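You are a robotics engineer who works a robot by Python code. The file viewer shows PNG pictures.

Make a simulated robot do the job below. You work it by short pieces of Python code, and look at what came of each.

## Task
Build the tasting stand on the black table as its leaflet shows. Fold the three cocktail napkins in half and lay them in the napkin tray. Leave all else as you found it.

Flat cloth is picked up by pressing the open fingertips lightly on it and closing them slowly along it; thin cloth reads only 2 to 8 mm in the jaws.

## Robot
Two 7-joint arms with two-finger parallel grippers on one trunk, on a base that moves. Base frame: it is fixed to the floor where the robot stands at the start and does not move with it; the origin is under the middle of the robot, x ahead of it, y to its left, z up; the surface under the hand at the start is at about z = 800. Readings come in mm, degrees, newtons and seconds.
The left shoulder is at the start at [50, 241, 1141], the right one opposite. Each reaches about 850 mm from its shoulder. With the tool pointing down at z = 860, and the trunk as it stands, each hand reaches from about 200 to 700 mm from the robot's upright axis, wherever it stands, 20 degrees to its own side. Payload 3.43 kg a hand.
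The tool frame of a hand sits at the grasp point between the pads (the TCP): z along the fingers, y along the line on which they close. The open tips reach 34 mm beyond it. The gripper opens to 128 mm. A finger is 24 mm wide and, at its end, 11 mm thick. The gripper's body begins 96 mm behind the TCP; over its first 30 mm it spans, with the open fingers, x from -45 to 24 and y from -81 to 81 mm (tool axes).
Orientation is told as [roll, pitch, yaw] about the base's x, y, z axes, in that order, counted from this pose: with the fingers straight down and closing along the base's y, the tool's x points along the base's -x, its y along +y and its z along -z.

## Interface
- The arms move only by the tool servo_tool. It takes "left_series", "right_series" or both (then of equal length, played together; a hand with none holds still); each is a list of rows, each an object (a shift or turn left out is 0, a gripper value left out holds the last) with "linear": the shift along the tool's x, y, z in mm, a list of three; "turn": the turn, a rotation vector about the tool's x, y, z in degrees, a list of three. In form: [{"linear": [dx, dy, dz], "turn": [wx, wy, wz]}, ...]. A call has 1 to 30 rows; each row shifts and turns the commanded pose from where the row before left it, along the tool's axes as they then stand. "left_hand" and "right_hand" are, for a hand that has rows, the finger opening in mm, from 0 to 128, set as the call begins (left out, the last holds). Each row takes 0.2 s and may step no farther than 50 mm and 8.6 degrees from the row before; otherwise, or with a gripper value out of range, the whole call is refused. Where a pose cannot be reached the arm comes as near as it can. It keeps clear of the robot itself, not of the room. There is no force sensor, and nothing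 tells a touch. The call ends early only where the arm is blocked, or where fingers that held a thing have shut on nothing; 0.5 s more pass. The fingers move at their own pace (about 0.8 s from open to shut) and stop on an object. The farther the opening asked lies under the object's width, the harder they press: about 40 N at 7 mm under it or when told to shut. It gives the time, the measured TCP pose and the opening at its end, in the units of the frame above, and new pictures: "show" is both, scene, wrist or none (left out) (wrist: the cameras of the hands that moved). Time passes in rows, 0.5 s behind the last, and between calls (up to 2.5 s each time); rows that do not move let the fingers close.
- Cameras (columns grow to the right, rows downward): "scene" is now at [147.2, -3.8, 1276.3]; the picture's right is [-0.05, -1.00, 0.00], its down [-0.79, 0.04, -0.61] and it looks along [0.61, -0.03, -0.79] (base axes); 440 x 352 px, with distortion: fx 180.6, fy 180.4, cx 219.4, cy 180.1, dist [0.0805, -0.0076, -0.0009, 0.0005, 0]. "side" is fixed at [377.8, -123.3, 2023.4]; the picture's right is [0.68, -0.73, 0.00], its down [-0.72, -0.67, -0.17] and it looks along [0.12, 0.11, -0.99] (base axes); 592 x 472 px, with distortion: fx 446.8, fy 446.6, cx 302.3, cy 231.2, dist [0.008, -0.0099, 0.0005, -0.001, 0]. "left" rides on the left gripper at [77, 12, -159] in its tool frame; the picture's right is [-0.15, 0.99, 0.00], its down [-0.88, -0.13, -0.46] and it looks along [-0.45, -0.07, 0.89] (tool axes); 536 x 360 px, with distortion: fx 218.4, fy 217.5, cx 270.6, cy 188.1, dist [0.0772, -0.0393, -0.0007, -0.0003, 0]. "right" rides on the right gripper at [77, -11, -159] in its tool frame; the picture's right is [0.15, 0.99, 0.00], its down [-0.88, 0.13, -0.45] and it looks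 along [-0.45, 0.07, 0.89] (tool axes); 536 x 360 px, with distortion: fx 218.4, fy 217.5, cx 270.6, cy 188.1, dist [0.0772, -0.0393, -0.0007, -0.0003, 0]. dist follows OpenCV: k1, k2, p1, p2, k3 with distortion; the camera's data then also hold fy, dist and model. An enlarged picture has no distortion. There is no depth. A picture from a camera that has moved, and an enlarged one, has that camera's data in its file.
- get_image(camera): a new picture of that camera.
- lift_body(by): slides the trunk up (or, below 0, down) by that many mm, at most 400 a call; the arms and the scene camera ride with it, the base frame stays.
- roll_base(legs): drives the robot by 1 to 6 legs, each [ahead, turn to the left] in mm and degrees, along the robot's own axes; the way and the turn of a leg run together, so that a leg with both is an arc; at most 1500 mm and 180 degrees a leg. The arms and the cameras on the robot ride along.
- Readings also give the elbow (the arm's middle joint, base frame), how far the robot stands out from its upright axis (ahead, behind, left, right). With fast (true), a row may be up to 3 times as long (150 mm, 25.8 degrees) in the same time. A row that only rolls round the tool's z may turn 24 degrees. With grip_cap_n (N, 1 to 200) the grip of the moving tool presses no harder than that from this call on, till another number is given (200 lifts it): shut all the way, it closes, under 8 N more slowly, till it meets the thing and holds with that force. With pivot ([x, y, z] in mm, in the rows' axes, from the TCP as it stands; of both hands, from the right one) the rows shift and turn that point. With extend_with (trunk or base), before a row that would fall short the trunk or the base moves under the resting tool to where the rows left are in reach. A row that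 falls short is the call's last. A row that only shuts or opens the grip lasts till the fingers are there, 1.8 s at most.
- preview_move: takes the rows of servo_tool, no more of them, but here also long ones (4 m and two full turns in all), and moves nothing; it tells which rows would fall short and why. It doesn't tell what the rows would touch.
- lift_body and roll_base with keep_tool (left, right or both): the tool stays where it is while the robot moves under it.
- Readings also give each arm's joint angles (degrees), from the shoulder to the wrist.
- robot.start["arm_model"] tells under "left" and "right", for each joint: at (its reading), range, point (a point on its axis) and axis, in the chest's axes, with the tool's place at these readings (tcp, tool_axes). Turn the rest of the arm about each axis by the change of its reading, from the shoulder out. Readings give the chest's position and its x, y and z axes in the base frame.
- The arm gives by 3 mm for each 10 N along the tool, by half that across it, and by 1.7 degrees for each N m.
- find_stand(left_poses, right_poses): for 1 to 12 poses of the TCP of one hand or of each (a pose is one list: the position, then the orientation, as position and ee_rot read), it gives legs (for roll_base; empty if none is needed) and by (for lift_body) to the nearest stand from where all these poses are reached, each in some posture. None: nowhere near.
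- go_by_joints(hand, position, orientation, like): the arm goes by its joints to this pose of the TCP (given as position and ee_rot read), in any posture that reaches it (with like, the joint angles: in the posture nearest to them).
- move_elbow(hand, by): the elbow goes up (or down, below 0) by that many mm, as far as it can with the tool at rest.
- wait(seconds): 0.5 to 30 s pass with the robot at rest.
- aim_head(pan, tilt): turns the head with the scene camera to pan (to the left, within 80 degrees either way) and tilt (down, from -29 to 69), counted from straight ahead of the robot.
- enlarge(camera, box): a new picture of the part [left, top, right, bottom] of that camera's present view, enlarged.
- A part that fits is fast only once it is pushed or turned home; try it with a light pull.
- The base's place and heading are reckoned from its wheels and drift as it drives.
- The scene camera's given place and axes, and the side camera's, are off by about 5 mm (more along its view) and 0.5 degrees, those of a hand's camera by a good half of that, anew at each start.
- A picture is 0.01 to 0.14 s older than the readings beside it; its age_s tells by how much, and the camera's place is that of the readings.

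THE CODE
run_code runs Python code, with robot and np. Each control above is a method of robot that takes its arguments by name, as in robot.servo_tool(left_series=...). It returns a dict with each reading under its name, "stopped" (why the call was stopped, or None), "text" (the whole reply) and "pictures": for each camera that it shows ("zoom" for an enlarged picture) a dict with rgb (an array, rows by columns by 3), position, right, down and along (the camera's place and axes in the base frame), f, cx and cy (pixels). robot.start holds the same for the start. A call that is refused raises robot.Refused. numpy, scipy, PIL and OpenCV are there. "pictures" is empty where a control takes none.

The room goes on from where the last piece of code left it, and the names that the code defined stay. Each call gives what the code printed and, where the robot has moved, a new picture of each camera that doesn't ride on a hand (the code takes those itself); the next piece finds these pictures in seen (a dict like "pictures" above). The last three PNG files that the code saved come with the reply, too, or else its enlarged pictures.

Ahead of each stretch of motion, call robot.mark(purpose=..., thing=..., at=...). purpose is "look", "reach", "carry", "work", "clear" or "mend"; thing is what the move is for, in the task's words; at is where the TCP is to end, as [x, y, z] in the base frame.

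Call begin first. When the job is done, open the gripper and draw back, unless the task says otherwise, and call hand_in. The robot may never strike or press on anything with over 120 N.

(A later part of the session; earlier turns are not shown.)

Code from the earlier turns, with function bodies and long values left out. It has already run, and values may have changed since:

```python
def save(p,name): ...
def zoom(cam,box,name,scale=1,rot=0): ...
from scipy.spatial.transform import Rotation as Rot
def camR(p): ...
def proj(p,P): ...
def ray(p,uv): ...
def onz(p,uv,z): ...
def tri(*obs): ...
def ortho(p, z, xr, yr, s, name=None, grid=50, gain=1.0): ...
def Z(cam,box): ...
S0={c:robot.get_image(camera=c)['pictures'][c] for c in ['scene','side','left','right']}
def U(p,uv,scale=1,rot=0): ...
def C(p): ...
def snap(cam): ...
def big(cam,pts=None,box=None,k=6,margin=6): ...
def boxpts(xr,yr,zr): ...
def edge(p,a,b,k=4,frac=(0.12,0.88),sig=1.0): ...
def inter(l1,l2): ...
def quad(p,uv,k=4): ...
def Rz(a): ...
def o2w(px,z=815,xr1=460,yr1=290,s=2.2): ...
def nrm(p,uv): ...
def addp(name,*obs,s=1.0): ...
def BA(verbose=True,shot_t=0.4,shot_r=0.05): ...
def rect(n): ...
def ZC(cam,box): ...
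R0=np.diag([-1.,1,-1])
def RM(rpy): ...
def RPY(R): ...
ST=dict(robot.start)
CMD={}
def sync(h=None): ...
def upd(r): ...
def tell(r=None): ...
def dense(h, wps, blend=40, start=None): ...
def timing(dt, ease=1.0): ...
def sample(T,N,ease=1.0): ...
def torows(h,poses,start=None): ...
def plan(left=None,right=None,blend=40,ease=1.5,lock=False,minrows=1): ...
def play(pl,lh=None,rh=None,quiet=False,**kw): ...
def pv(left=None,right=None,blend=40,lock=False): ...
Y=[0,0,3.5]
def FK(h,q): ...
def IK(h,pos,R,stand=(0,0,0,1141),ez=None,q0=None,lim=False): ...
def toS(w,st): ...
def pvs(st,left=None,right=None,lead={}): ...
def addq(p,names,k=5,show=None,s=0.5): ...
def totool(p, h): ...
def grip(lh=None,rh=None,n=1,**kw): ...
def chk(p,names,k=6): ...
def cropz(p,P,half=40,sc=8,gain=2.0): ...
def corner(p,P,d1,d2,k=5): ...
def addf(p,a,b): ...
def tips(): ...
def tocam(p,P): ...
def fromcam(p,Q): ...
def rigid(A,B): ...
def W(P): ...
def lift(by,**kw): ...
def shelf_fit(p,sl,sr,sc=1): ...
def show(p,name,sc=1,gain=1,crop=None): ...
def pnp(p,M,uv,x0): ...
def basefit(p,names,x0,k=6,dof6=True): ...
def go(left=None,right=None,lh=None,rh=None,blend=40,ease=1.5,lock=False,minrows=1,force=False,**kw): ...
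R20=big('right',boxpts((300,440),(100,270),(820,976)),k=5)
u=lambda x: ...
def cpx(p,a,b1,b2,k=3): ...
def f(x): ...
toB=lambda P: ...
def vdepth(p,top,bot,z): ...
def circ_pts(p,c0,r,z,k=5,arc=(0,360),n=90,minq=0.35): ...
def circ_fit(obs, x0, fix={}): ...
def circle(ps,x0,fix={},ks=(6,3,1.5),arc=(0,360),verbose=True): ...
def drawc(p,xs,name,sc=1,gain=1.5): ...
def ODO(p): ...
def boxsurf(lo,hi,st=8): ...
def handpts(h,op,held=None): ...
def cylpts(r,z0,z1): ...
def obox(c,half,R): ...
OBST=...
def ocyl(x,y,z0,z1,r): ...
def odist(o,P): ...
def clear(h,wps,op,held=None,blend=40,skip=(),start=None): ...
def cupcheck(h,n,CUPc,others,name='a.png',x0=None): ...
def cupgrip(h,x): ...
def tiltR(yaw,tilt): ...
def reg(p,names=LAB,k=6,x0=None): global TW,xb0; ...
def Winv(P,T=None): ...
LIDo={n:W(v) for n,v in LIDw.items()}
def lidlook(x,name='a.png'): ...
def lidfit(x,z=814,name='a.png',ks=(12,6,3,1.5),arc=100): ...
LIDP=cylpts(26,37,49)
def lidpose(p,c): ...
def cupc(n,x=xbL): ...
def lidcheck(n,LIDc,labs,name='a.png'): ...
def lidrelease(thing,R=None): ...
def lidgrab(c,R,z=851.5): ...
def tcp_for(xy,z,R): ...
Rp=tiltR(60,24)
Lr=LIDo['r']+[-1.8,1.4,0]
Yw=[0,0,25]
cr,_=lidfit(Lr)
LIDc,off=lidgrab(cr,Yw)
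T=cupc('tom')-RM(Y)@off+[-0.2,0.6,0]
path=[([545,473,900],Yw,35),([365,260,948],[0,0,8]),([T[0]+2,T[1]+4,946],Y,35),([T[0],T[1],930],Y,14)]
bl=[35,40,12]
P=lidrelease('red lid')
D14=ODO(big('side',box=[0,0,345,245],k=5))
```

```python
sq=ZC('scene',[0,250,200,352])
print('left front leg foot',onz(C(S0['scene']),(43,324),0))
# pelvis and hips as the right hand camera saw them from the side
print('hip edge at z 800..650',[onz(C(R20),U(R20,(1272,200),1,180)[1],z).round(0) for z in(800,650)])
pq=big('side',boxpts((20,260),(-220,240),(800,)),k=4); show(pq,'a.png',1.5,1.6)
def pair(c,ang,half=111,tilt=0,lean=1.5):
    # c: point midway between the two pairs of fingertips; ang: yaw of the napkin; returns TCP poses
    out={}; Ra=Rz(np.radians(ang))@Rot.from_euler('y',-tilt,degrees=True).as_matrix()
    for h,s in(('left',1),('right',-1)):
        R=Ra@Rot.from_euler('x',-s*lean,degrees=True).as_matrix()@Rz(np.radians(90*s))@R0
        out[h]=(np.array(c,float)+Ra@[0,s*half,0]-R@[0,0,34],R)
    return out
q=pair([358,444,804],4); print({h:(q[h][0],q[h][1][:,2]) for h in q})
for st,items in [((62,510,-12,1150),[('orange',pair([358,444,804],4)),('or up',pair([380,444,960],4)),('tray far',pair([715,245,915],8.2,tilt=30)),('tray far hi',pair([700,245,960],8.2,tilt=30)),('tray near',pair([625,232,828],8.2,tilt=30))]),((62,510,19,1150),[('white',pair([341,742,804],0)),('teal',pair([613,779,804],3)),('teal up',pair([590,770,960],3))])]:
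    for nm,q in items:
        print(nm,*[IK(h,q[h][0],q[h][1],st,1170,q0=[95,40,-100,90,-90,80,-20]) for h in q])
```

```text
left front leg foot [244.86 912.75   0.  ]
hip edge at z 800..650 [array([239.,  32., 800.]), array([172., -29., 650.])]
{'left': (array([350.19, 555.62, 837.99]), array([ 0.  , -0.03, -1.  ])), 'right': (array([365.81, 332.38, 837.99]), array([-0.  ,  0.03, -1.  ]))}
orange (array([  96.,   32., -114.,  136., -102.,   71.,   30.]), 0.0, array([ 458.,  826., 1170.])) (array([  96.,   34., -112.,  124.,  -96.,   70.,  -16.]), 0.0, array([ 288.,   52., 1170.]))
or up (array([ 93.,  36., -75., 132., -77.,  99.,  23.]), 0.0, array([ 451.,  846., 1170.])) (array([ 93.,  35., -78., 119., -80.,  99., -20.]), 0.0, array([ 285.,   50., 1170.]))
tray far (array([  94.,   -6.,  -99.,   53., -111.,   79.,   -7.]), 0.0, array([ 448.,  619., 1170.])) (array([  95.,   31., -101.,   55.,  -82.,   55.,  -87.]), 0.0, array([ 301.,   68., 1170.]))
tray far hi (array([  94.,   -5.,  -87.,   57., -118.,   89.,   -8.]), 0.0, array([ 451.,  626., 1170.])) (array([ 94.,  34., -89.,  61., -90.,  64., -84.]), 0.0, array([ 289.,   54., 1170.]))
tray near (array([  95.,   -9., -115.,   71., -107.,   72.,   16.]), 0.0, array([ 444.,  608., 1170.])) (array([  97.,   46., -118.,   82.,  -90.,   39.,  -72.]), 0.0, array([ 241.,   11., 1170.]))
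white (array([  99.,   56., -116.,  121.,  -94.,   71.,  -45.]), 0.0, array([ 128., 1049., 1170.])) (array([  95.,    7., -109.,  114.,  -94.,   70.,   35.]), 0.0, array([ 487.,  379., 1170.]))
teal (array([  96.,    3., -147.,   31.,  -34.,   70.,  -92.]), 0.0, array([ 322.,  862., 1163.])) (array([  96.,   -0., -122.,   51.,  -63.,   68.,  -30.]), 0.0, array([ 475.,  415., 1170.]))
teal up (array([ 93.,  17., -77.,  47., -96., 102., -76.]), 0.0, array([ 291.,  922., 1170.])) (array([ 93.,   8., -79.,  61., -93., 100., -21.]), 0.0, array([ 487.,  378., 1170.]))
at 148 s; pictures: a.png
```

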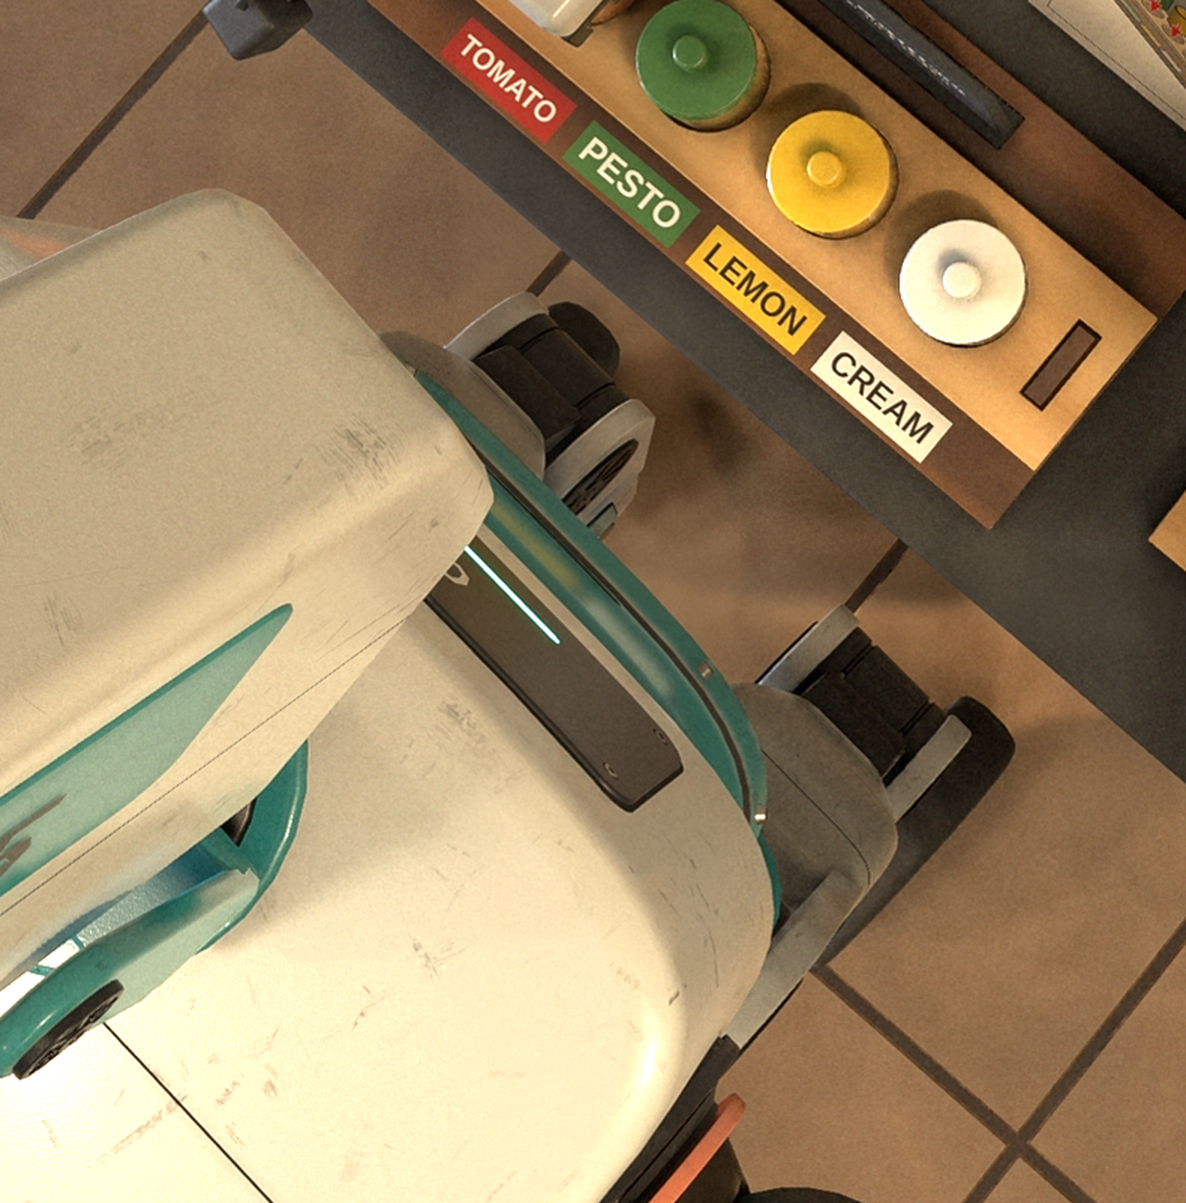

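```python
def toS2(w,st,dz=True):
    Rb=Rz(np.radians(st[2])); o=np.array([st[0],st[1],st[3]])
    Rc=Rz(np.arctan2(ST['chest axes'][0][1],ST['chest axes'][0][0])); oc=np.array(ST['chest position'])
    return (Rc@Rb.T@(np.array(w[0])-o)+oc, Rc@Rb.T@w[1])
def both(qs,f=lambda w:w,v=None):
    return {h:[f(q[h])+((v[i],) if v else ()) for i,q in enumerate(qs)] for h in('left','right')}
st=(62,510,-12,1150)
lead=[([335,192,985],Y)]
ready=pair([358,444,912],4)
a=both([ready,pair([358,444,803],4),pair([358,444,960],4),pair([520,420,965],5,tilt=15),pair([700,245,960],8.2,tilt=30),pair([715,245,915],8.2,tilt=30),pair([625,232,828],8.2,tilt=30)],lambda w:toS2(w,st))
print(a['left'][0][0],a['right'][0][0])
pv(left=lead+a['left'],right=[(CMD['right'][0]+[0,5,0],CMD['right'][1])]+a['right'],lock=True)
st=(62,510,19,1150)
for nm,qs in [('white',[pair([341,742,912],0),pair([341,742,803],0),pair([341,742,960],0)]),('teal',[pair([613,779,912],3),pair([613,779,803],3),pair([590,770,960],3)])]:
    b=both(qs,lambda w:toS2(w,st)); pv(left=lead+a['left'][:1]+b['left'],right=[(CMD['right'][0]+[0,5,0],CMD['right'][1])]+a['right'][:1]+b['right'],lock=True)
```

```text
[ 325.02  113.07 1024.79] [ 384.6  -102.64 1024.79]
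33 rows: every row is in reach
25 rows: every row is in reach
29 rows: every row is in reach
at 148 s; pictures: scene, side
```

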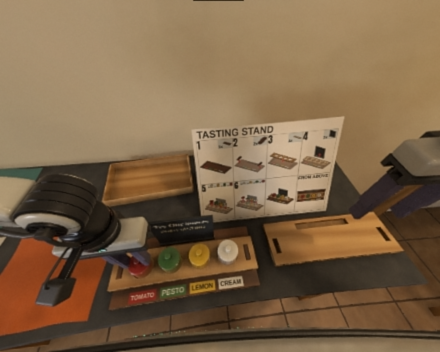

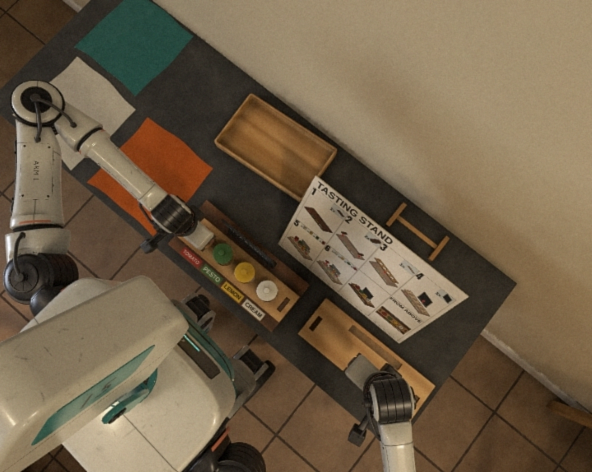

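```python
from scipy.spatial import cKDTree
def handgap(pl,op=52):
    HL,HR=handpts('left',op),handpts('right',op); best=1e9
    for (p,R),(q,Q) in zip(pl['left'],pl['right']):
        best=min(best,cKDTree(HL@R.T+p).query(HR@Q.T+q)[0].min())
    return round(best,1)
wl=[([336,190,985],Y,35),a['left'][0]]; wr=[a['right'][0]]
print('hand gap',handgap(plan(wl,wr,30))); clear('left',wl,52,blend=30); clear('right',wr,52)
robot.mark(purpose='reach',thing='orange cocktail napkin',at=[350,556,838])
go(left=wl,right=wr,lh=52,rh=52,blend=30)
pl_=snap('left'); pr_=snap('right'); show(pl_,'a.png',2.5,1.5); show(pr_,'b.png',2.5,1.5)
```

```text
hand gap 31.7
left clearance {'shelf': (39.1, 0.0), 'sign': (34.9, 1.45), 'rcup': (-1.3, 0.0), 'gcup': (9.5, 0.2)}
right clearance {}
t 152.4 stopped None chest [51.6, 11.1, 1228.5] base [53.9, 13.4, -0.3]
  left [325.8, 112.5, 1025.7] [0.0, 1.5, 105.5] open 51.6 err [ 0.8 -0.6  0.9] elb [353.0, 411.0, 1324.0] q [112.1, 34.9, -102.8, 137.3, -78.0, 75.8, 25.1]
  right [385.1, -102.9, 1024.3] [-0.1, 1.3, -74.5] open 51.9 err [ 0.5 -0.3 -0.5] elb [354.0, -406.0, 1256.0] q [96.0, 37.7, -89.7, 125.6, -83.3, 89.3, -18.0]
at 152 s; pictures: scene, side, a.png, b.png
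```

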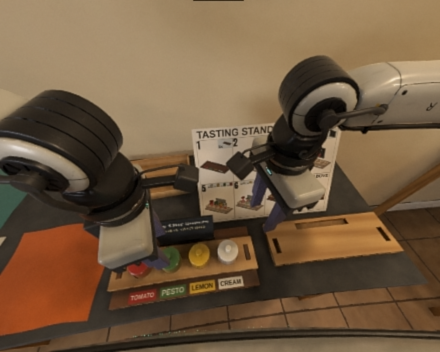

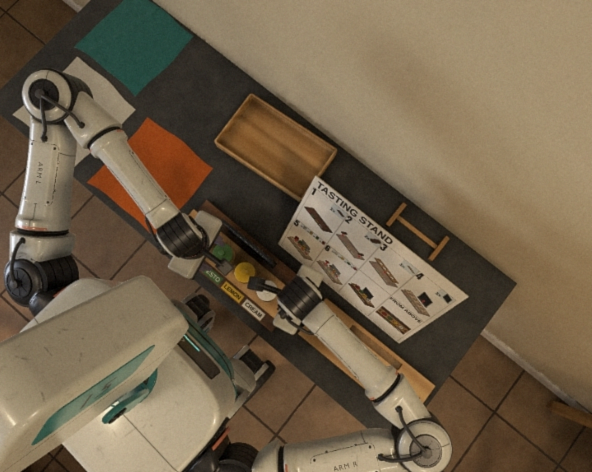

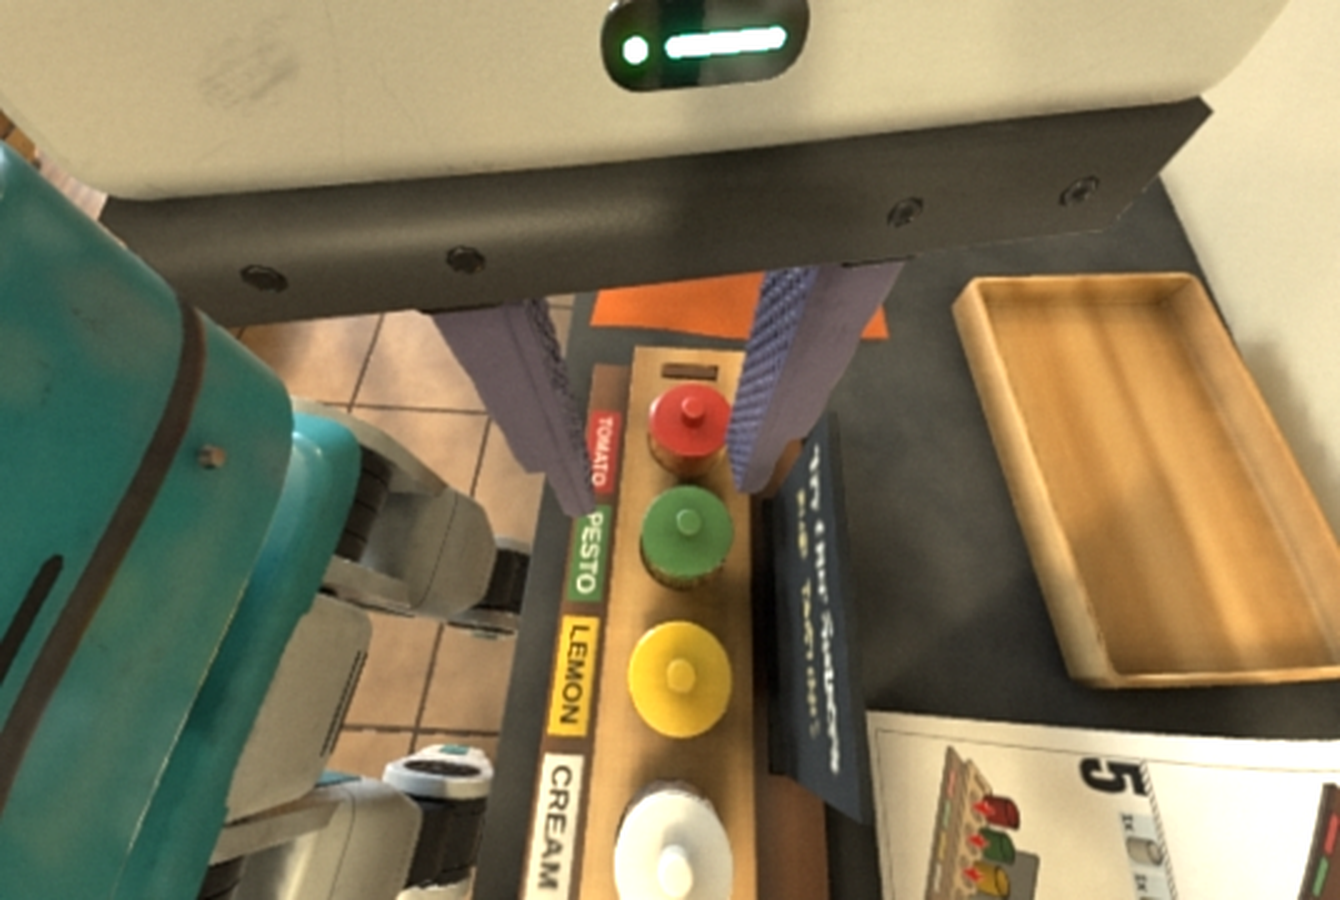

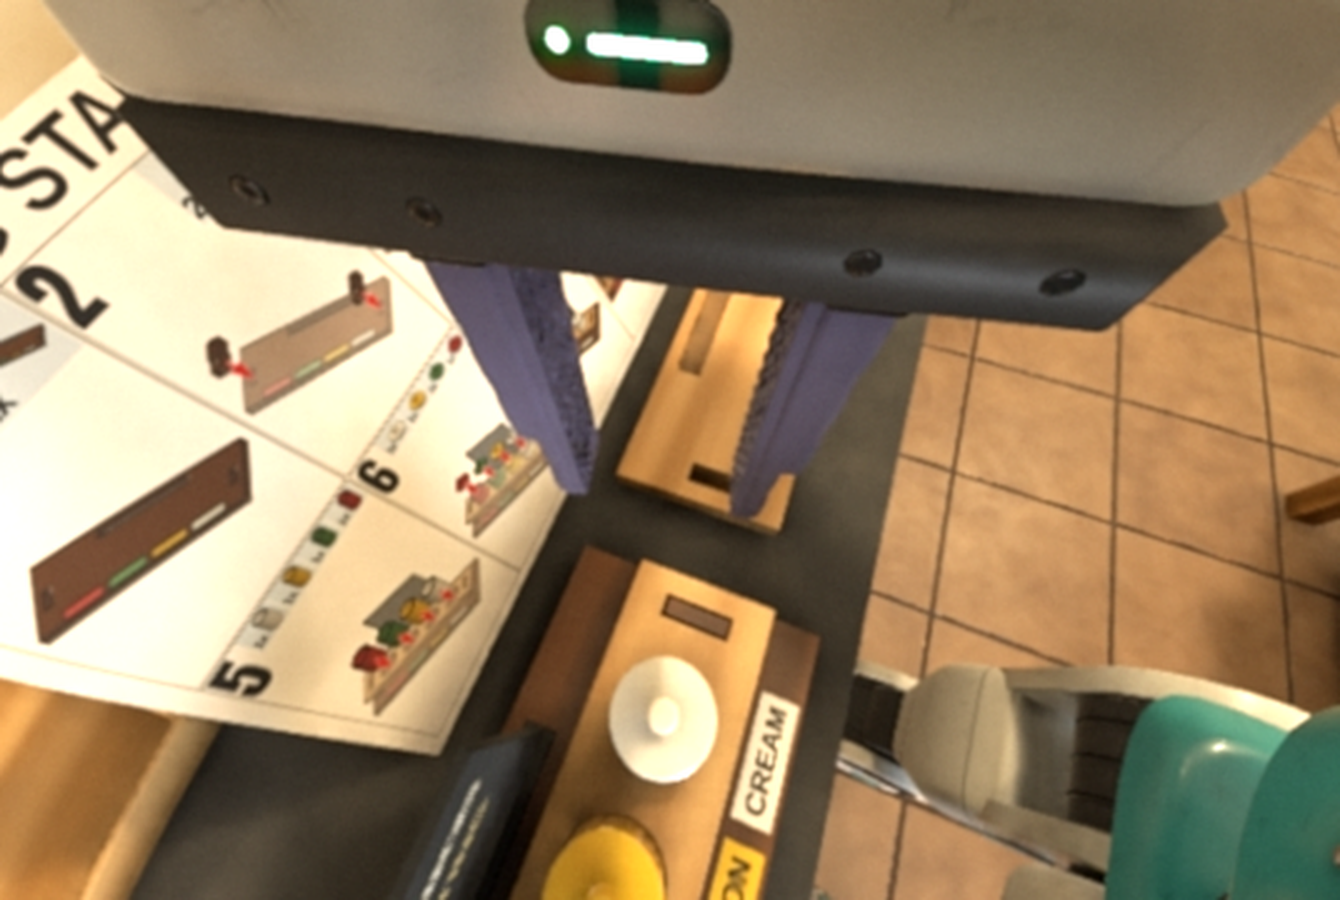

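```python
oc=np.array(ST['chest position'])*[1,1,0]
for nm,uv in [('pelvis front',(370,620)),('teal hip corner',(358,450)),('hip outer',(300,402)),('thigh top outer',(430,470)),('thigh front',(493,550)),('knee',(525,560))]:
    print(nm,[(onz(C(pl_),U(pl_,uv,2.5,180)[1],z)-oc).round(0).tolist() for z in(900,800,700,600)])
for nm,a_,b_ in [('teal hip',(345,425),(1150,705)),('thigh seam outer',(447,490),(995,668)),('knee top',(497,541),(915,672))]:
    o1,d1=ray(C(pl_),U(pl_,a_,2.5,180)[1]); o2,d2=ray(C(pr_),U(pr_,b_,2.5,180)[1]); o1=o1-oc; o2=(o2-oc)*[1,-1,1]; d2=d2*[1,-1,1]
    t=np.linalg.lstsq(np.stack([d1,-d2],1),o2-o1,rcond=None)[0]; print(nm,o1+t[0]*d1,o2+t[1]*d2)
def legs_end(legs,x,y,h):
    for a_,t in legs:
        t=np.radians(t); hh=np.radians(h)
        if abs(t)<1e-6: x+=a_*np.cos(hh); y+=a_*np.sin(hh)
        else: x+=a_/t*(np.sin(hh+t)-np.sin(hh)); y+=-a_/t*(np.cos(hh+t)-np.cos(hh))
        h+=np.degrees(t); print('  ',round(x),round(y),round(h,1))
legs_end([[0,100],[440,0],[135,-111.2]],51.6,11.1,-0.8)
```

```text
pelvis front [[138.0, 43.0, 900.0], [89.0, 49.0, 800.0], [40.0, 55.0, 700.0], [-10.0, 61.0, 600.0]]
teal hip corner [[100.0, 130.0, 900.0], [37.0, 165.0, 800.0], [-26.0, 201.0, 700.0], [-88.0, 237.0, 600.0]]
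hip outer [[57.0, 155.0, 900.0], [-21.0, 200.0, 800.0], [-98.0, 244.0, 700.0], [-176.0, 289.0, 600.0]]
thigh top outer [[143.0, 123.0, 900.0], [95.0, 156.0, 800.0], [47.0, 189.0, 700.0], [-1.0, 223.0, 600.0]]
thigh front [[188.0, 83.0, 900.0], [156.0, 103.0, 800.0], [124.0, 122.0, 700.0], [92.0, 142.0, 600.0]]
knee [[206.0, 80.0, 900.0], [180.0, 98.0, 800.0], [154.0, 117.0, 700.0], [128.0, 136.0, 600.0]]
teal hip [112.04 128.72 936.67] [119.72 125.3  930.11]
thigh seam outer [ 53.18 181.95 666.4 ] [ 51.83 184.13 667.64]
knee top [117.62 135.71 676.14] [116.26 150.11 679.64]
   52 11 99.2
   -19 445 99.2
   64 525 -12.0
at 152 s; pictures: none, as the robot has not moved
```

```python
Lh=big('left',box=[320,0,500,215],k=4); Rh=big('right',box=[0,0,215,110],k=5); show(Lh,'a.png',1.3,1.5); show(Rh,'b.png',1.2,1.5)
print(C(Lh)['position'],C(Rh)['position'])
```

```text
[ 331.95   37.74 1187.1 ] [ 353.29  -33.33 1185.47]
at 152 s; pictures: a.png, b.png
```

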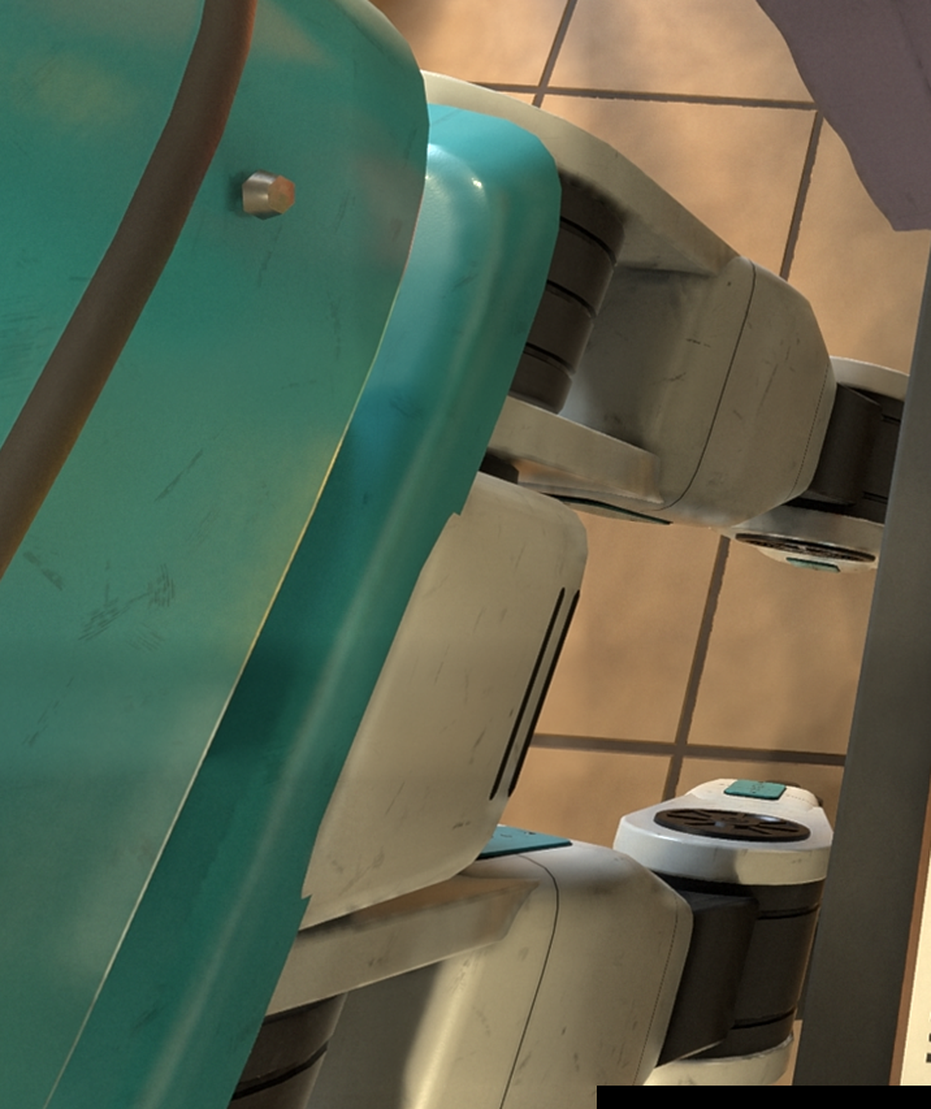

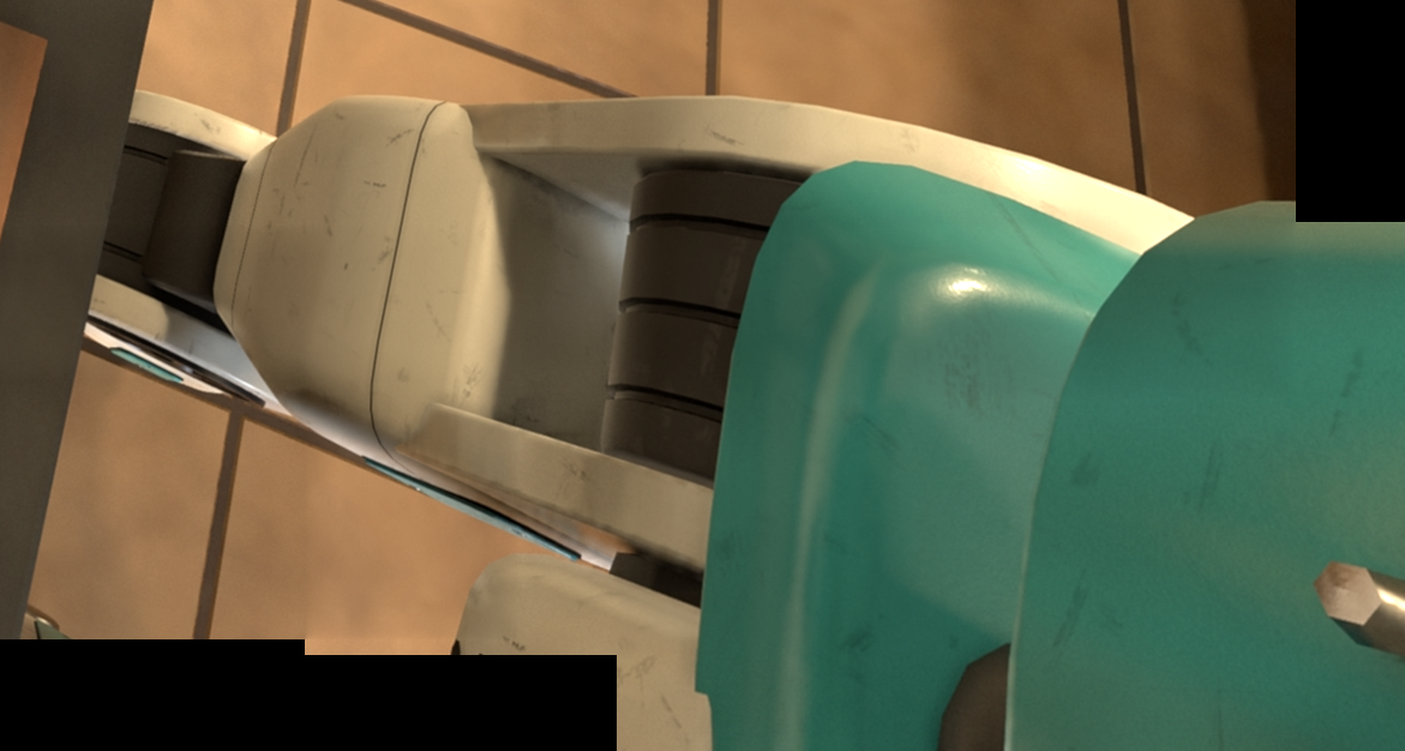

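```python
import inspect
print({k:v for k,v in ST.items() if k not in('text','pictures','arm_model')})
ps=snap('side'); show(ps,'side.png',3,1.2)
pc=snap('scene'); show(pc,'scene.png',3,1.2)
```

```text
{'stopped': None, 'time': 152.4, 'left_position': [325.8, 112.5, 1025.7], 'left_ee_rot': [0.0, 1.5, 105.5], 'left_opening': 51.6, 'left_joint angles': [112.1, 34.9, -102.8, 137.3, -78.0, 75.8, 25.1], 'left_elbow': [353.0, 411.0, 1324.0], 'right_position': [385.1, -102.9, 1024.3], 'right_ee_rot': [-0.1, 1.3, -74.5], 'right_opening': 51.9, 'right_joint angles': [96.0, 37.7, -89.7, 125.6, -83.3, 89.3, -18.0], 'right_elbow': [354.0, -406.0, 1256.0], 'trunk travel left (down, up)': [-401.0, 0.0], 'robot x, y, heading': [53.9, 13.4, -0.3], 'stands out': [400.0, 280.0, 470.0, 470.0], 'chest position': [51.6, 11.1, 1228.5], 'chest axes': [[1.0, -0.0098, 0.0], [0.0098, 1.0, 0.0001], [0.0, -0.0001, 1.0]], 'head pan, tilt': [-2.8, 52.1], "right joints allow a turn about the tool's z of": [190.0, -150.0], "left joints allow a turn about the tool's z of": [200.0, -150.0], 'right hand out of reach, approached as far as the arm can': 'row 7 (row 7: joint 4 at its end (1 is at the shoulder); short by 13.0 mm and 3.0 degrees)'}
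at 152 s; pictures: side.png, scene.png
```

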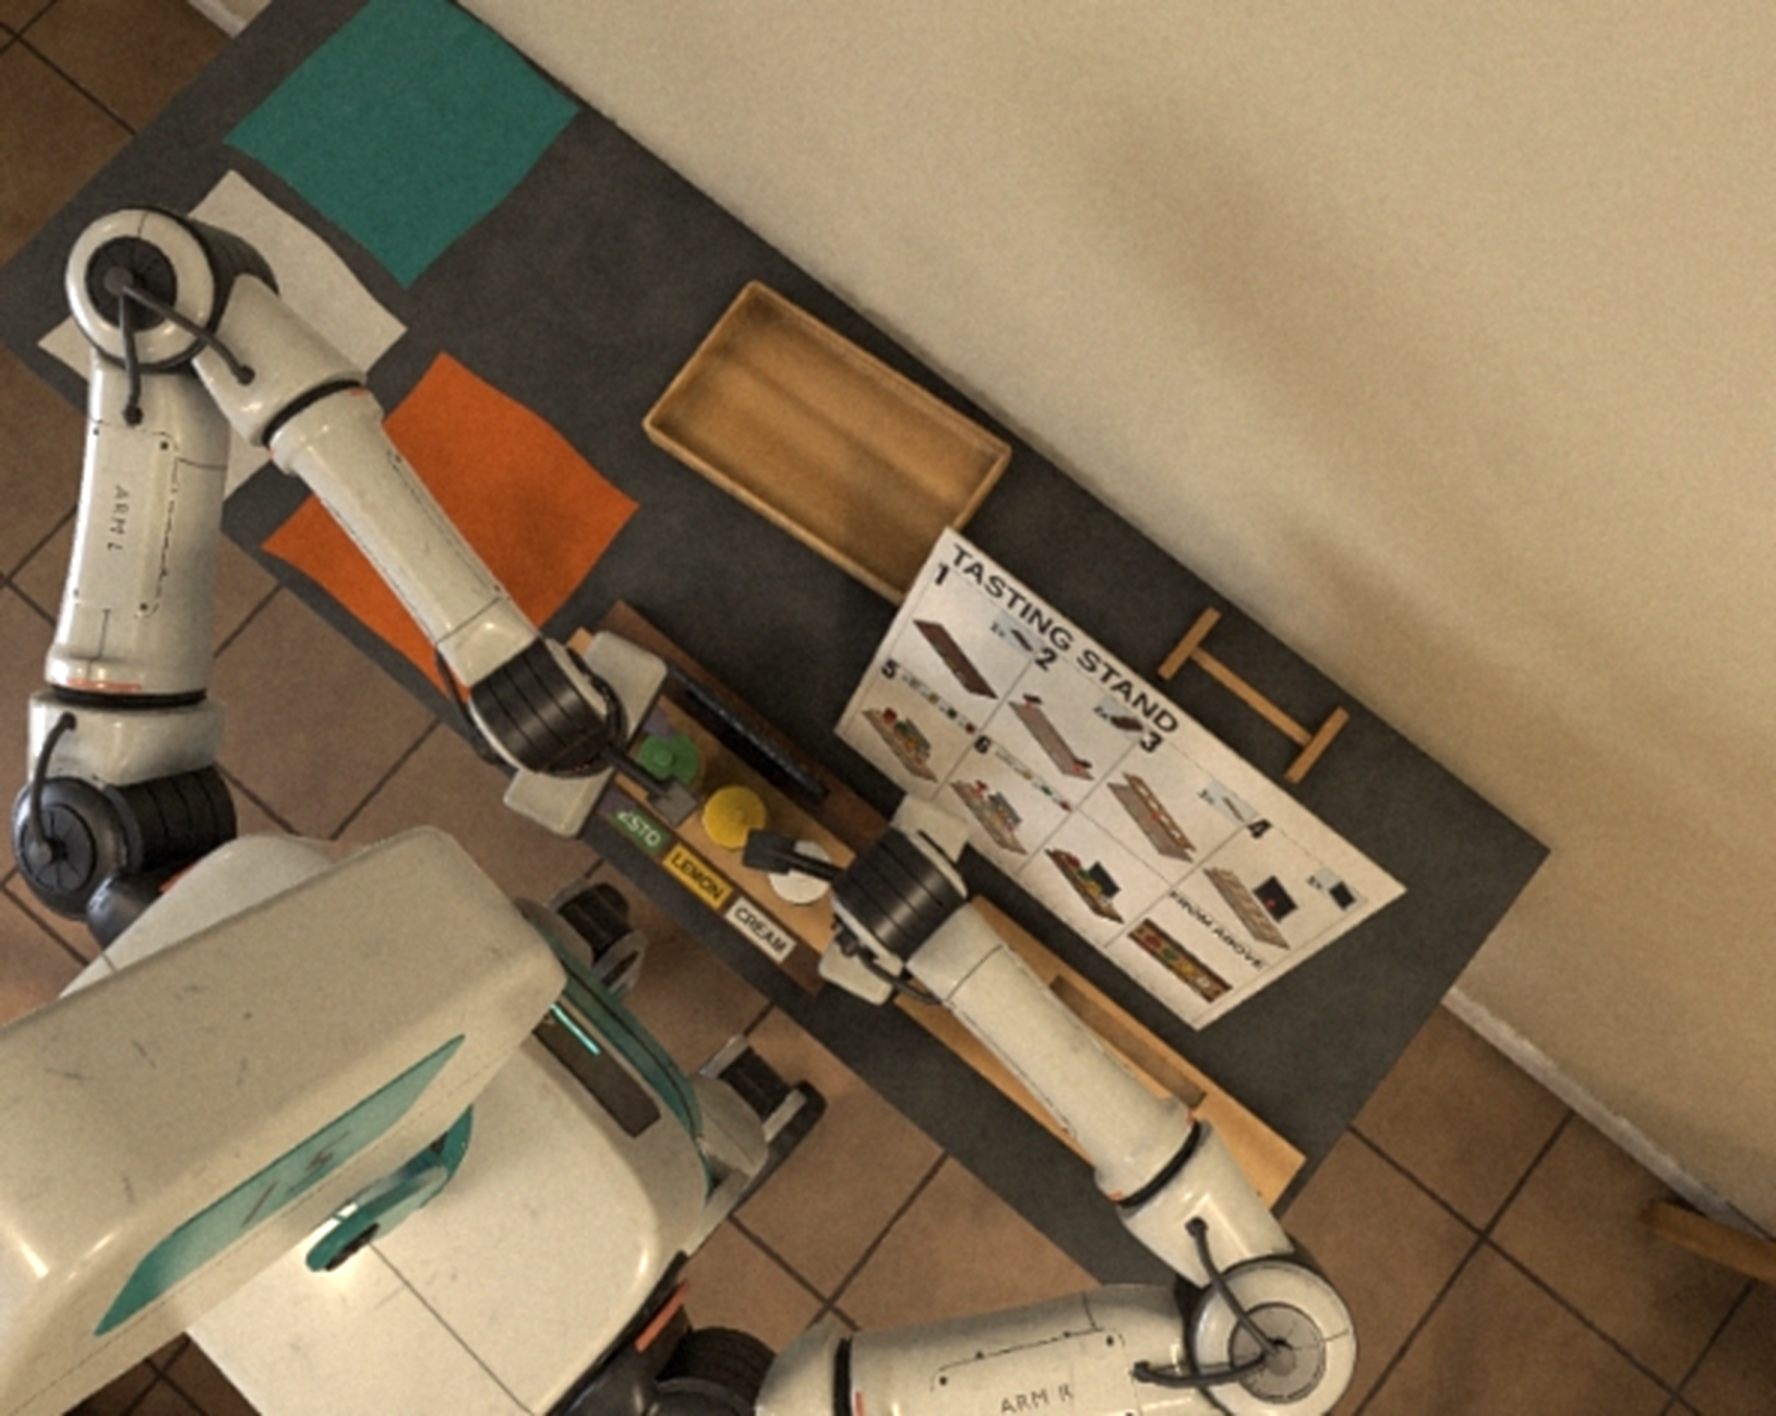

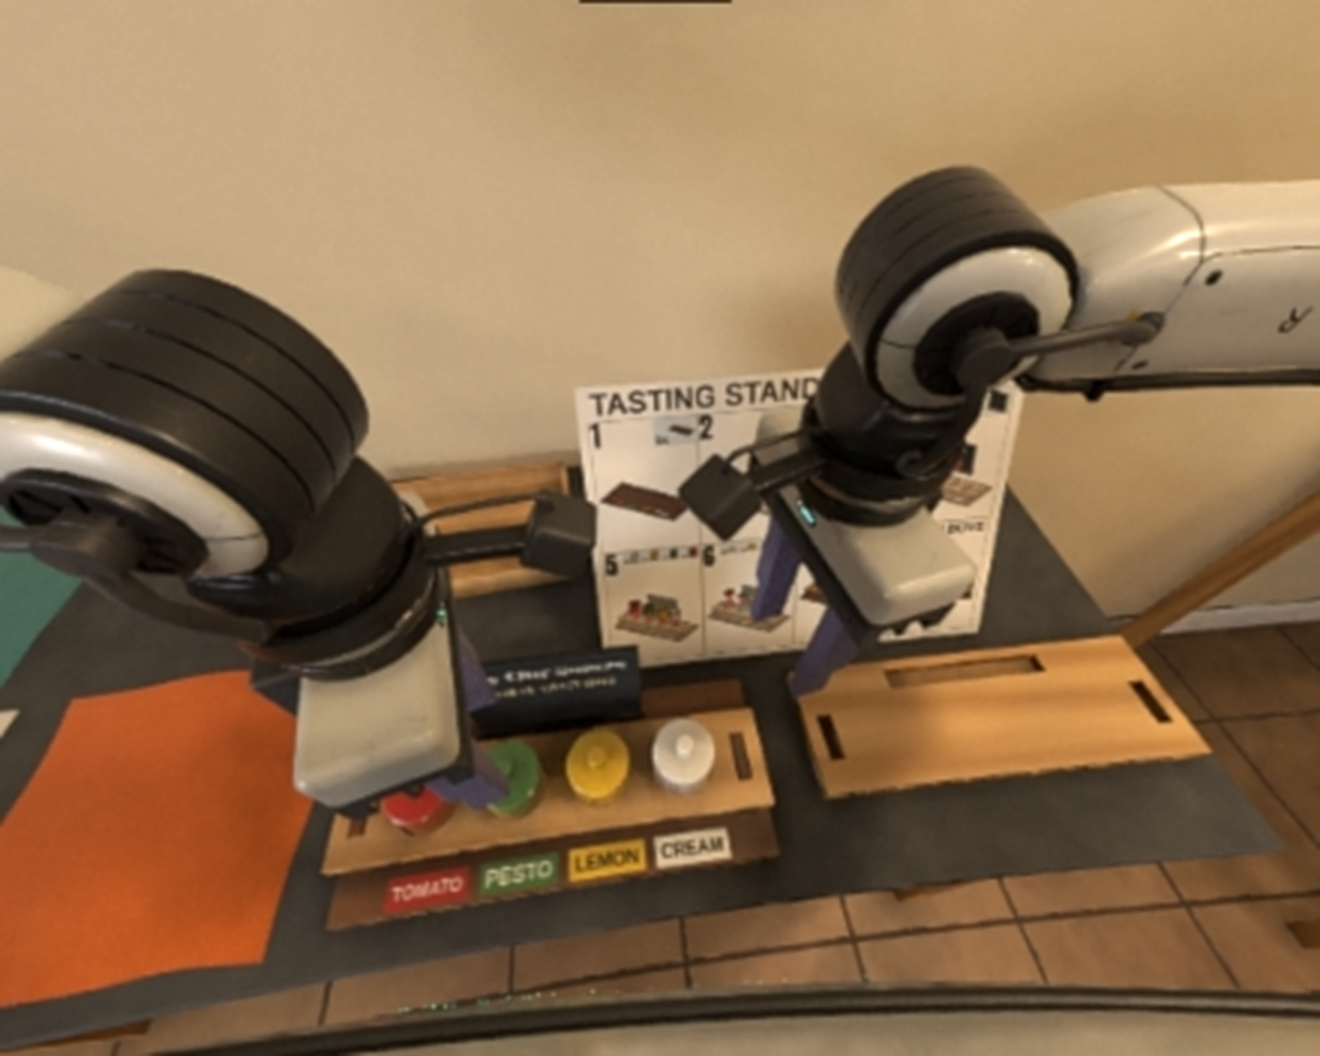

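```python
pl_=snap('left'); pr_=snap('right')
show(pl_,'L.png',2.5,1.3); show(pr_,'R.png',2.5,1.3)
_=ortho(ODO(ps),0,(-1000,600),(-800,1600),0.6,'floor.png',200,1.3)
```

```text
at 152 s; pictures: L.png, R.png, floor.png
```

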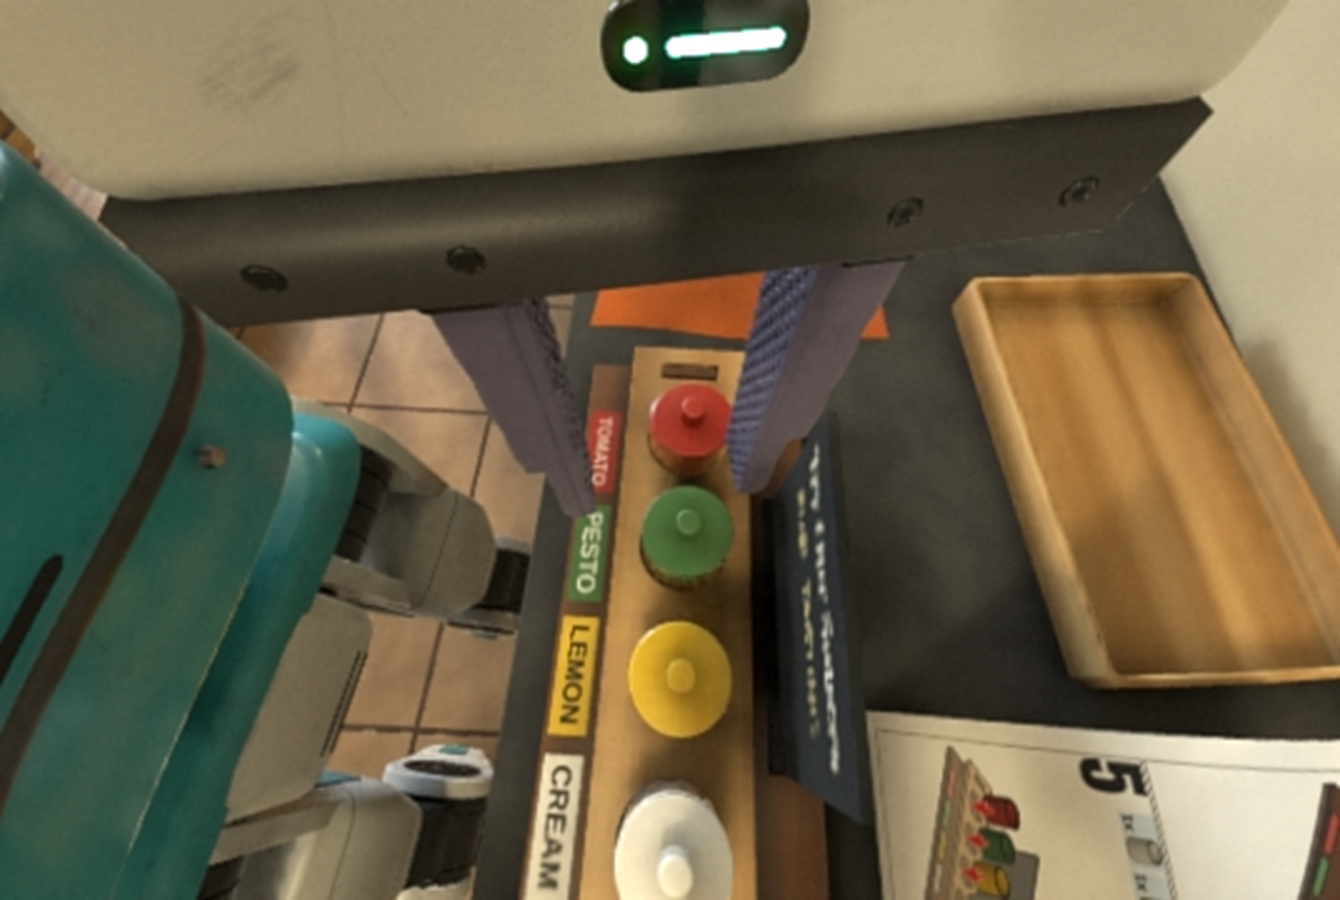

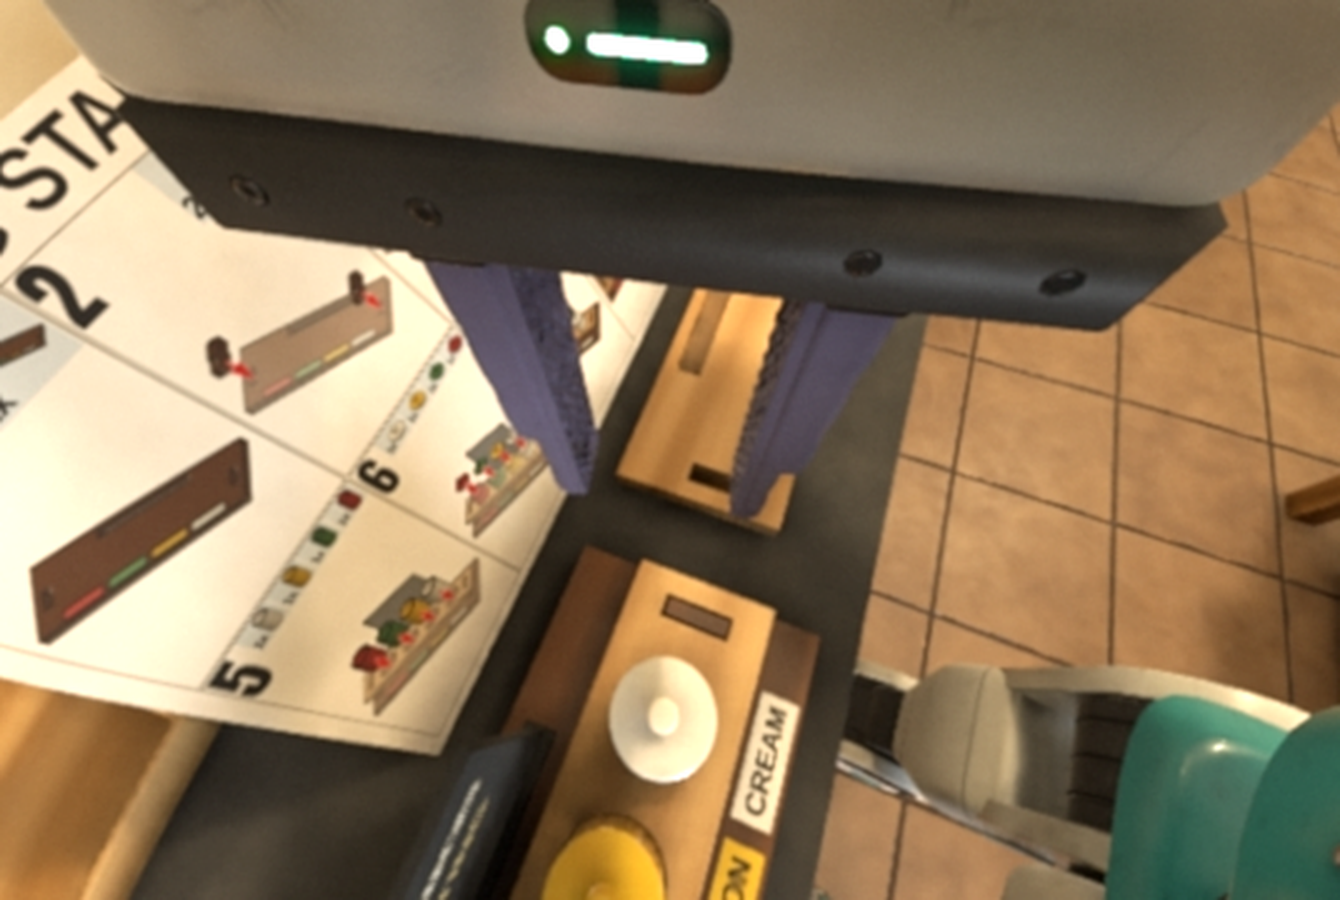

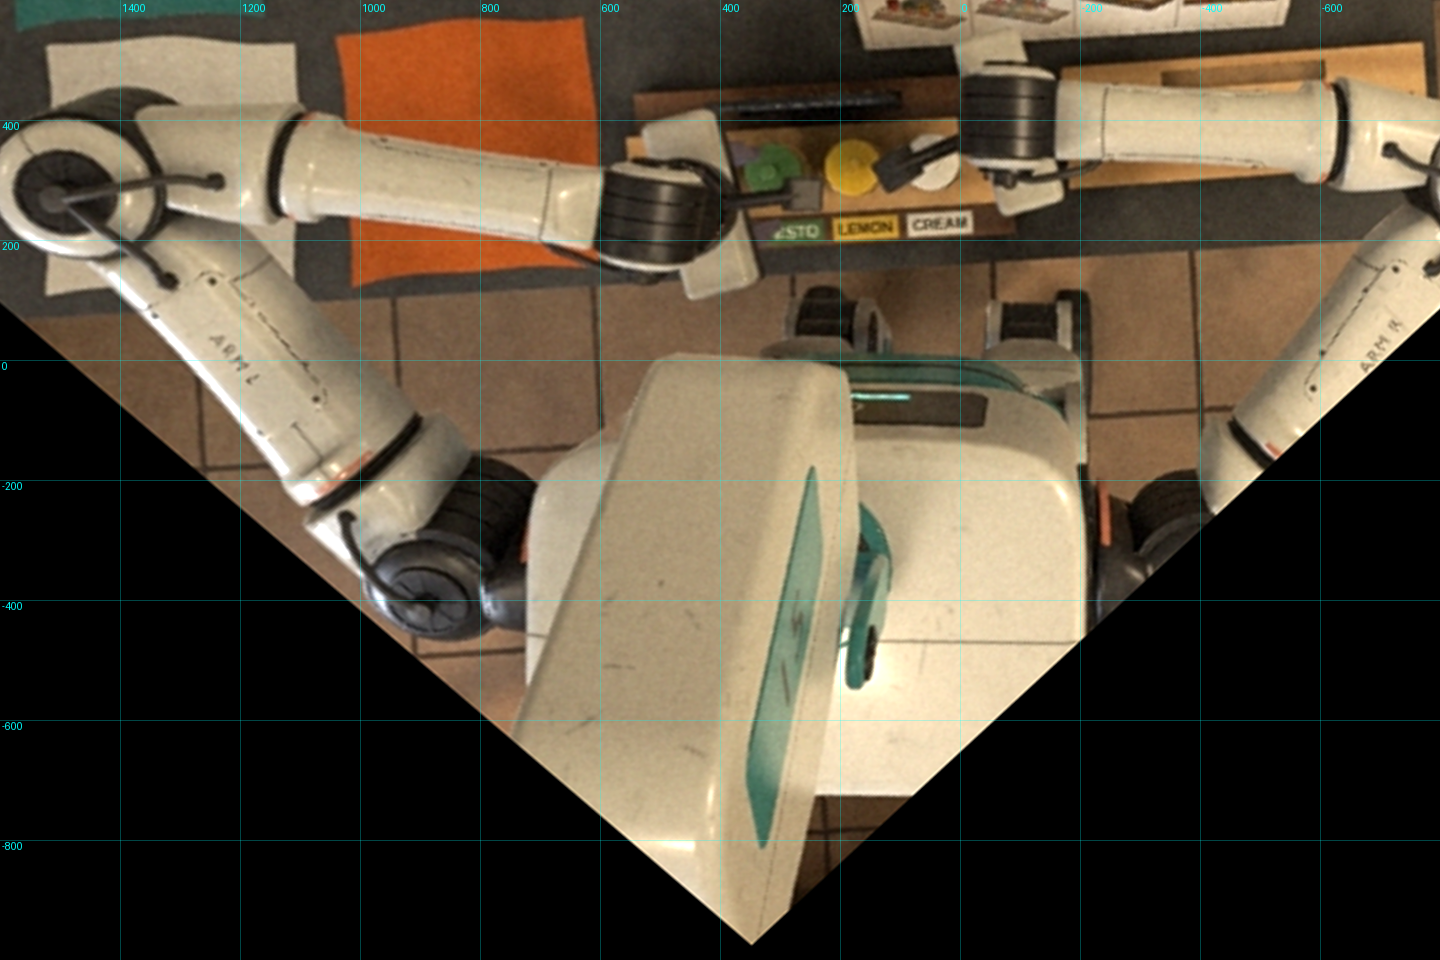

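```python
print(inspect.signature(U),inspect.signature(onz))
print(onz(C(pr_),U(pr_,(1288,505),2.5,True),0))
print(onz(C(pl_),U(pl_,(35,165),2.5,True),0))
print(onz(C(pc),U(pc,(1295,940),3,False),0), onz(C(pc),U(pc,(1140,640),3,False),0))
print(onz(ODO(ps),U(ps,(1655,1215),3,False),0))
_=ortho(C(pr_),0,(-1200,600),(-2200,200),0.5,'floorR.png',200,1.2)
_=ortho(C(pl_),0,(-1200,600),(-200,2600),0.5,'floorL.png',200,1.2)
```

```text
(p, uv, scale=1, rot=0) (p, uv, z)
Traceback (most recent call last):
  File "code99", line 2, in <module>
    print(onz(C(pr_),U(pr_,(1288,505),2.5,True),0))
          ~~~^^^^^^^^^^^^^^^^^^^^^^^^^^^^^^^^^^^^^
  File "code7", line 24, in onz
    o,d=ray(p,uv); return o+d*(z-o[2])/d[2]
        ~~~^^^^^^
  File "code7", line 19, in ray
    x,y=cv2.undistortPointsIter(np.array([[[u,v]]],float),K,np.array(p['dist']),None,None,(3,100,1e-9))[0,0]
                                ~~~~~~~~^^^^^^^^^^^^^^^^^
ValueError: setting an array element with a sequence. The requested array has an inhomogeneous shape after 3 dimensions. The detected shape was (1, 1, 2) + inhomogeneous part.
at 152 s; pictures: none, as the robot has not moved
```

```python
def P_(p,uv,sc=1):
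    H,W=p['rgb'].shape[:2]; u,v=(uv[0]+.5)/sc-.5,(uv[1]+.5)/sc-.5
    if p['cam'] in('left','right'): u,v=W-1-u,H-1-v
    return (u,v)
print(onz(C(pr_),P_(pr_,(1288,505),2.5),0))
print(onz(C(pl_),P_(pl_,(35,165),2.5),0))
print(onz(C(pc),P_(pc,(1295,940),3),0), onz(C(pc),P_(pc,(1140,640),3),0))
print(onz(ODO(ps),P_(ps,(1655,1215),3),0))
_=ortho(C(pr_),0,(-1200,600),(-2200,200),0.5,'floorR.png',200,1.2)
_=ortho(C(pl_),0,(-1200,600),(-200,2600),0.5,'floorL.png',200,1.2)
```

```text
[-746.77 -955.87    0.  ]
[-1690.24  1244.59     0.  ]
[  235.41 -1205.67     0.  ] [  858.31 -1323.56     0.  ]
[  811.37 -1189.43     0.  ]
at 152 s; pictures: floorR.png, floorL.png
```

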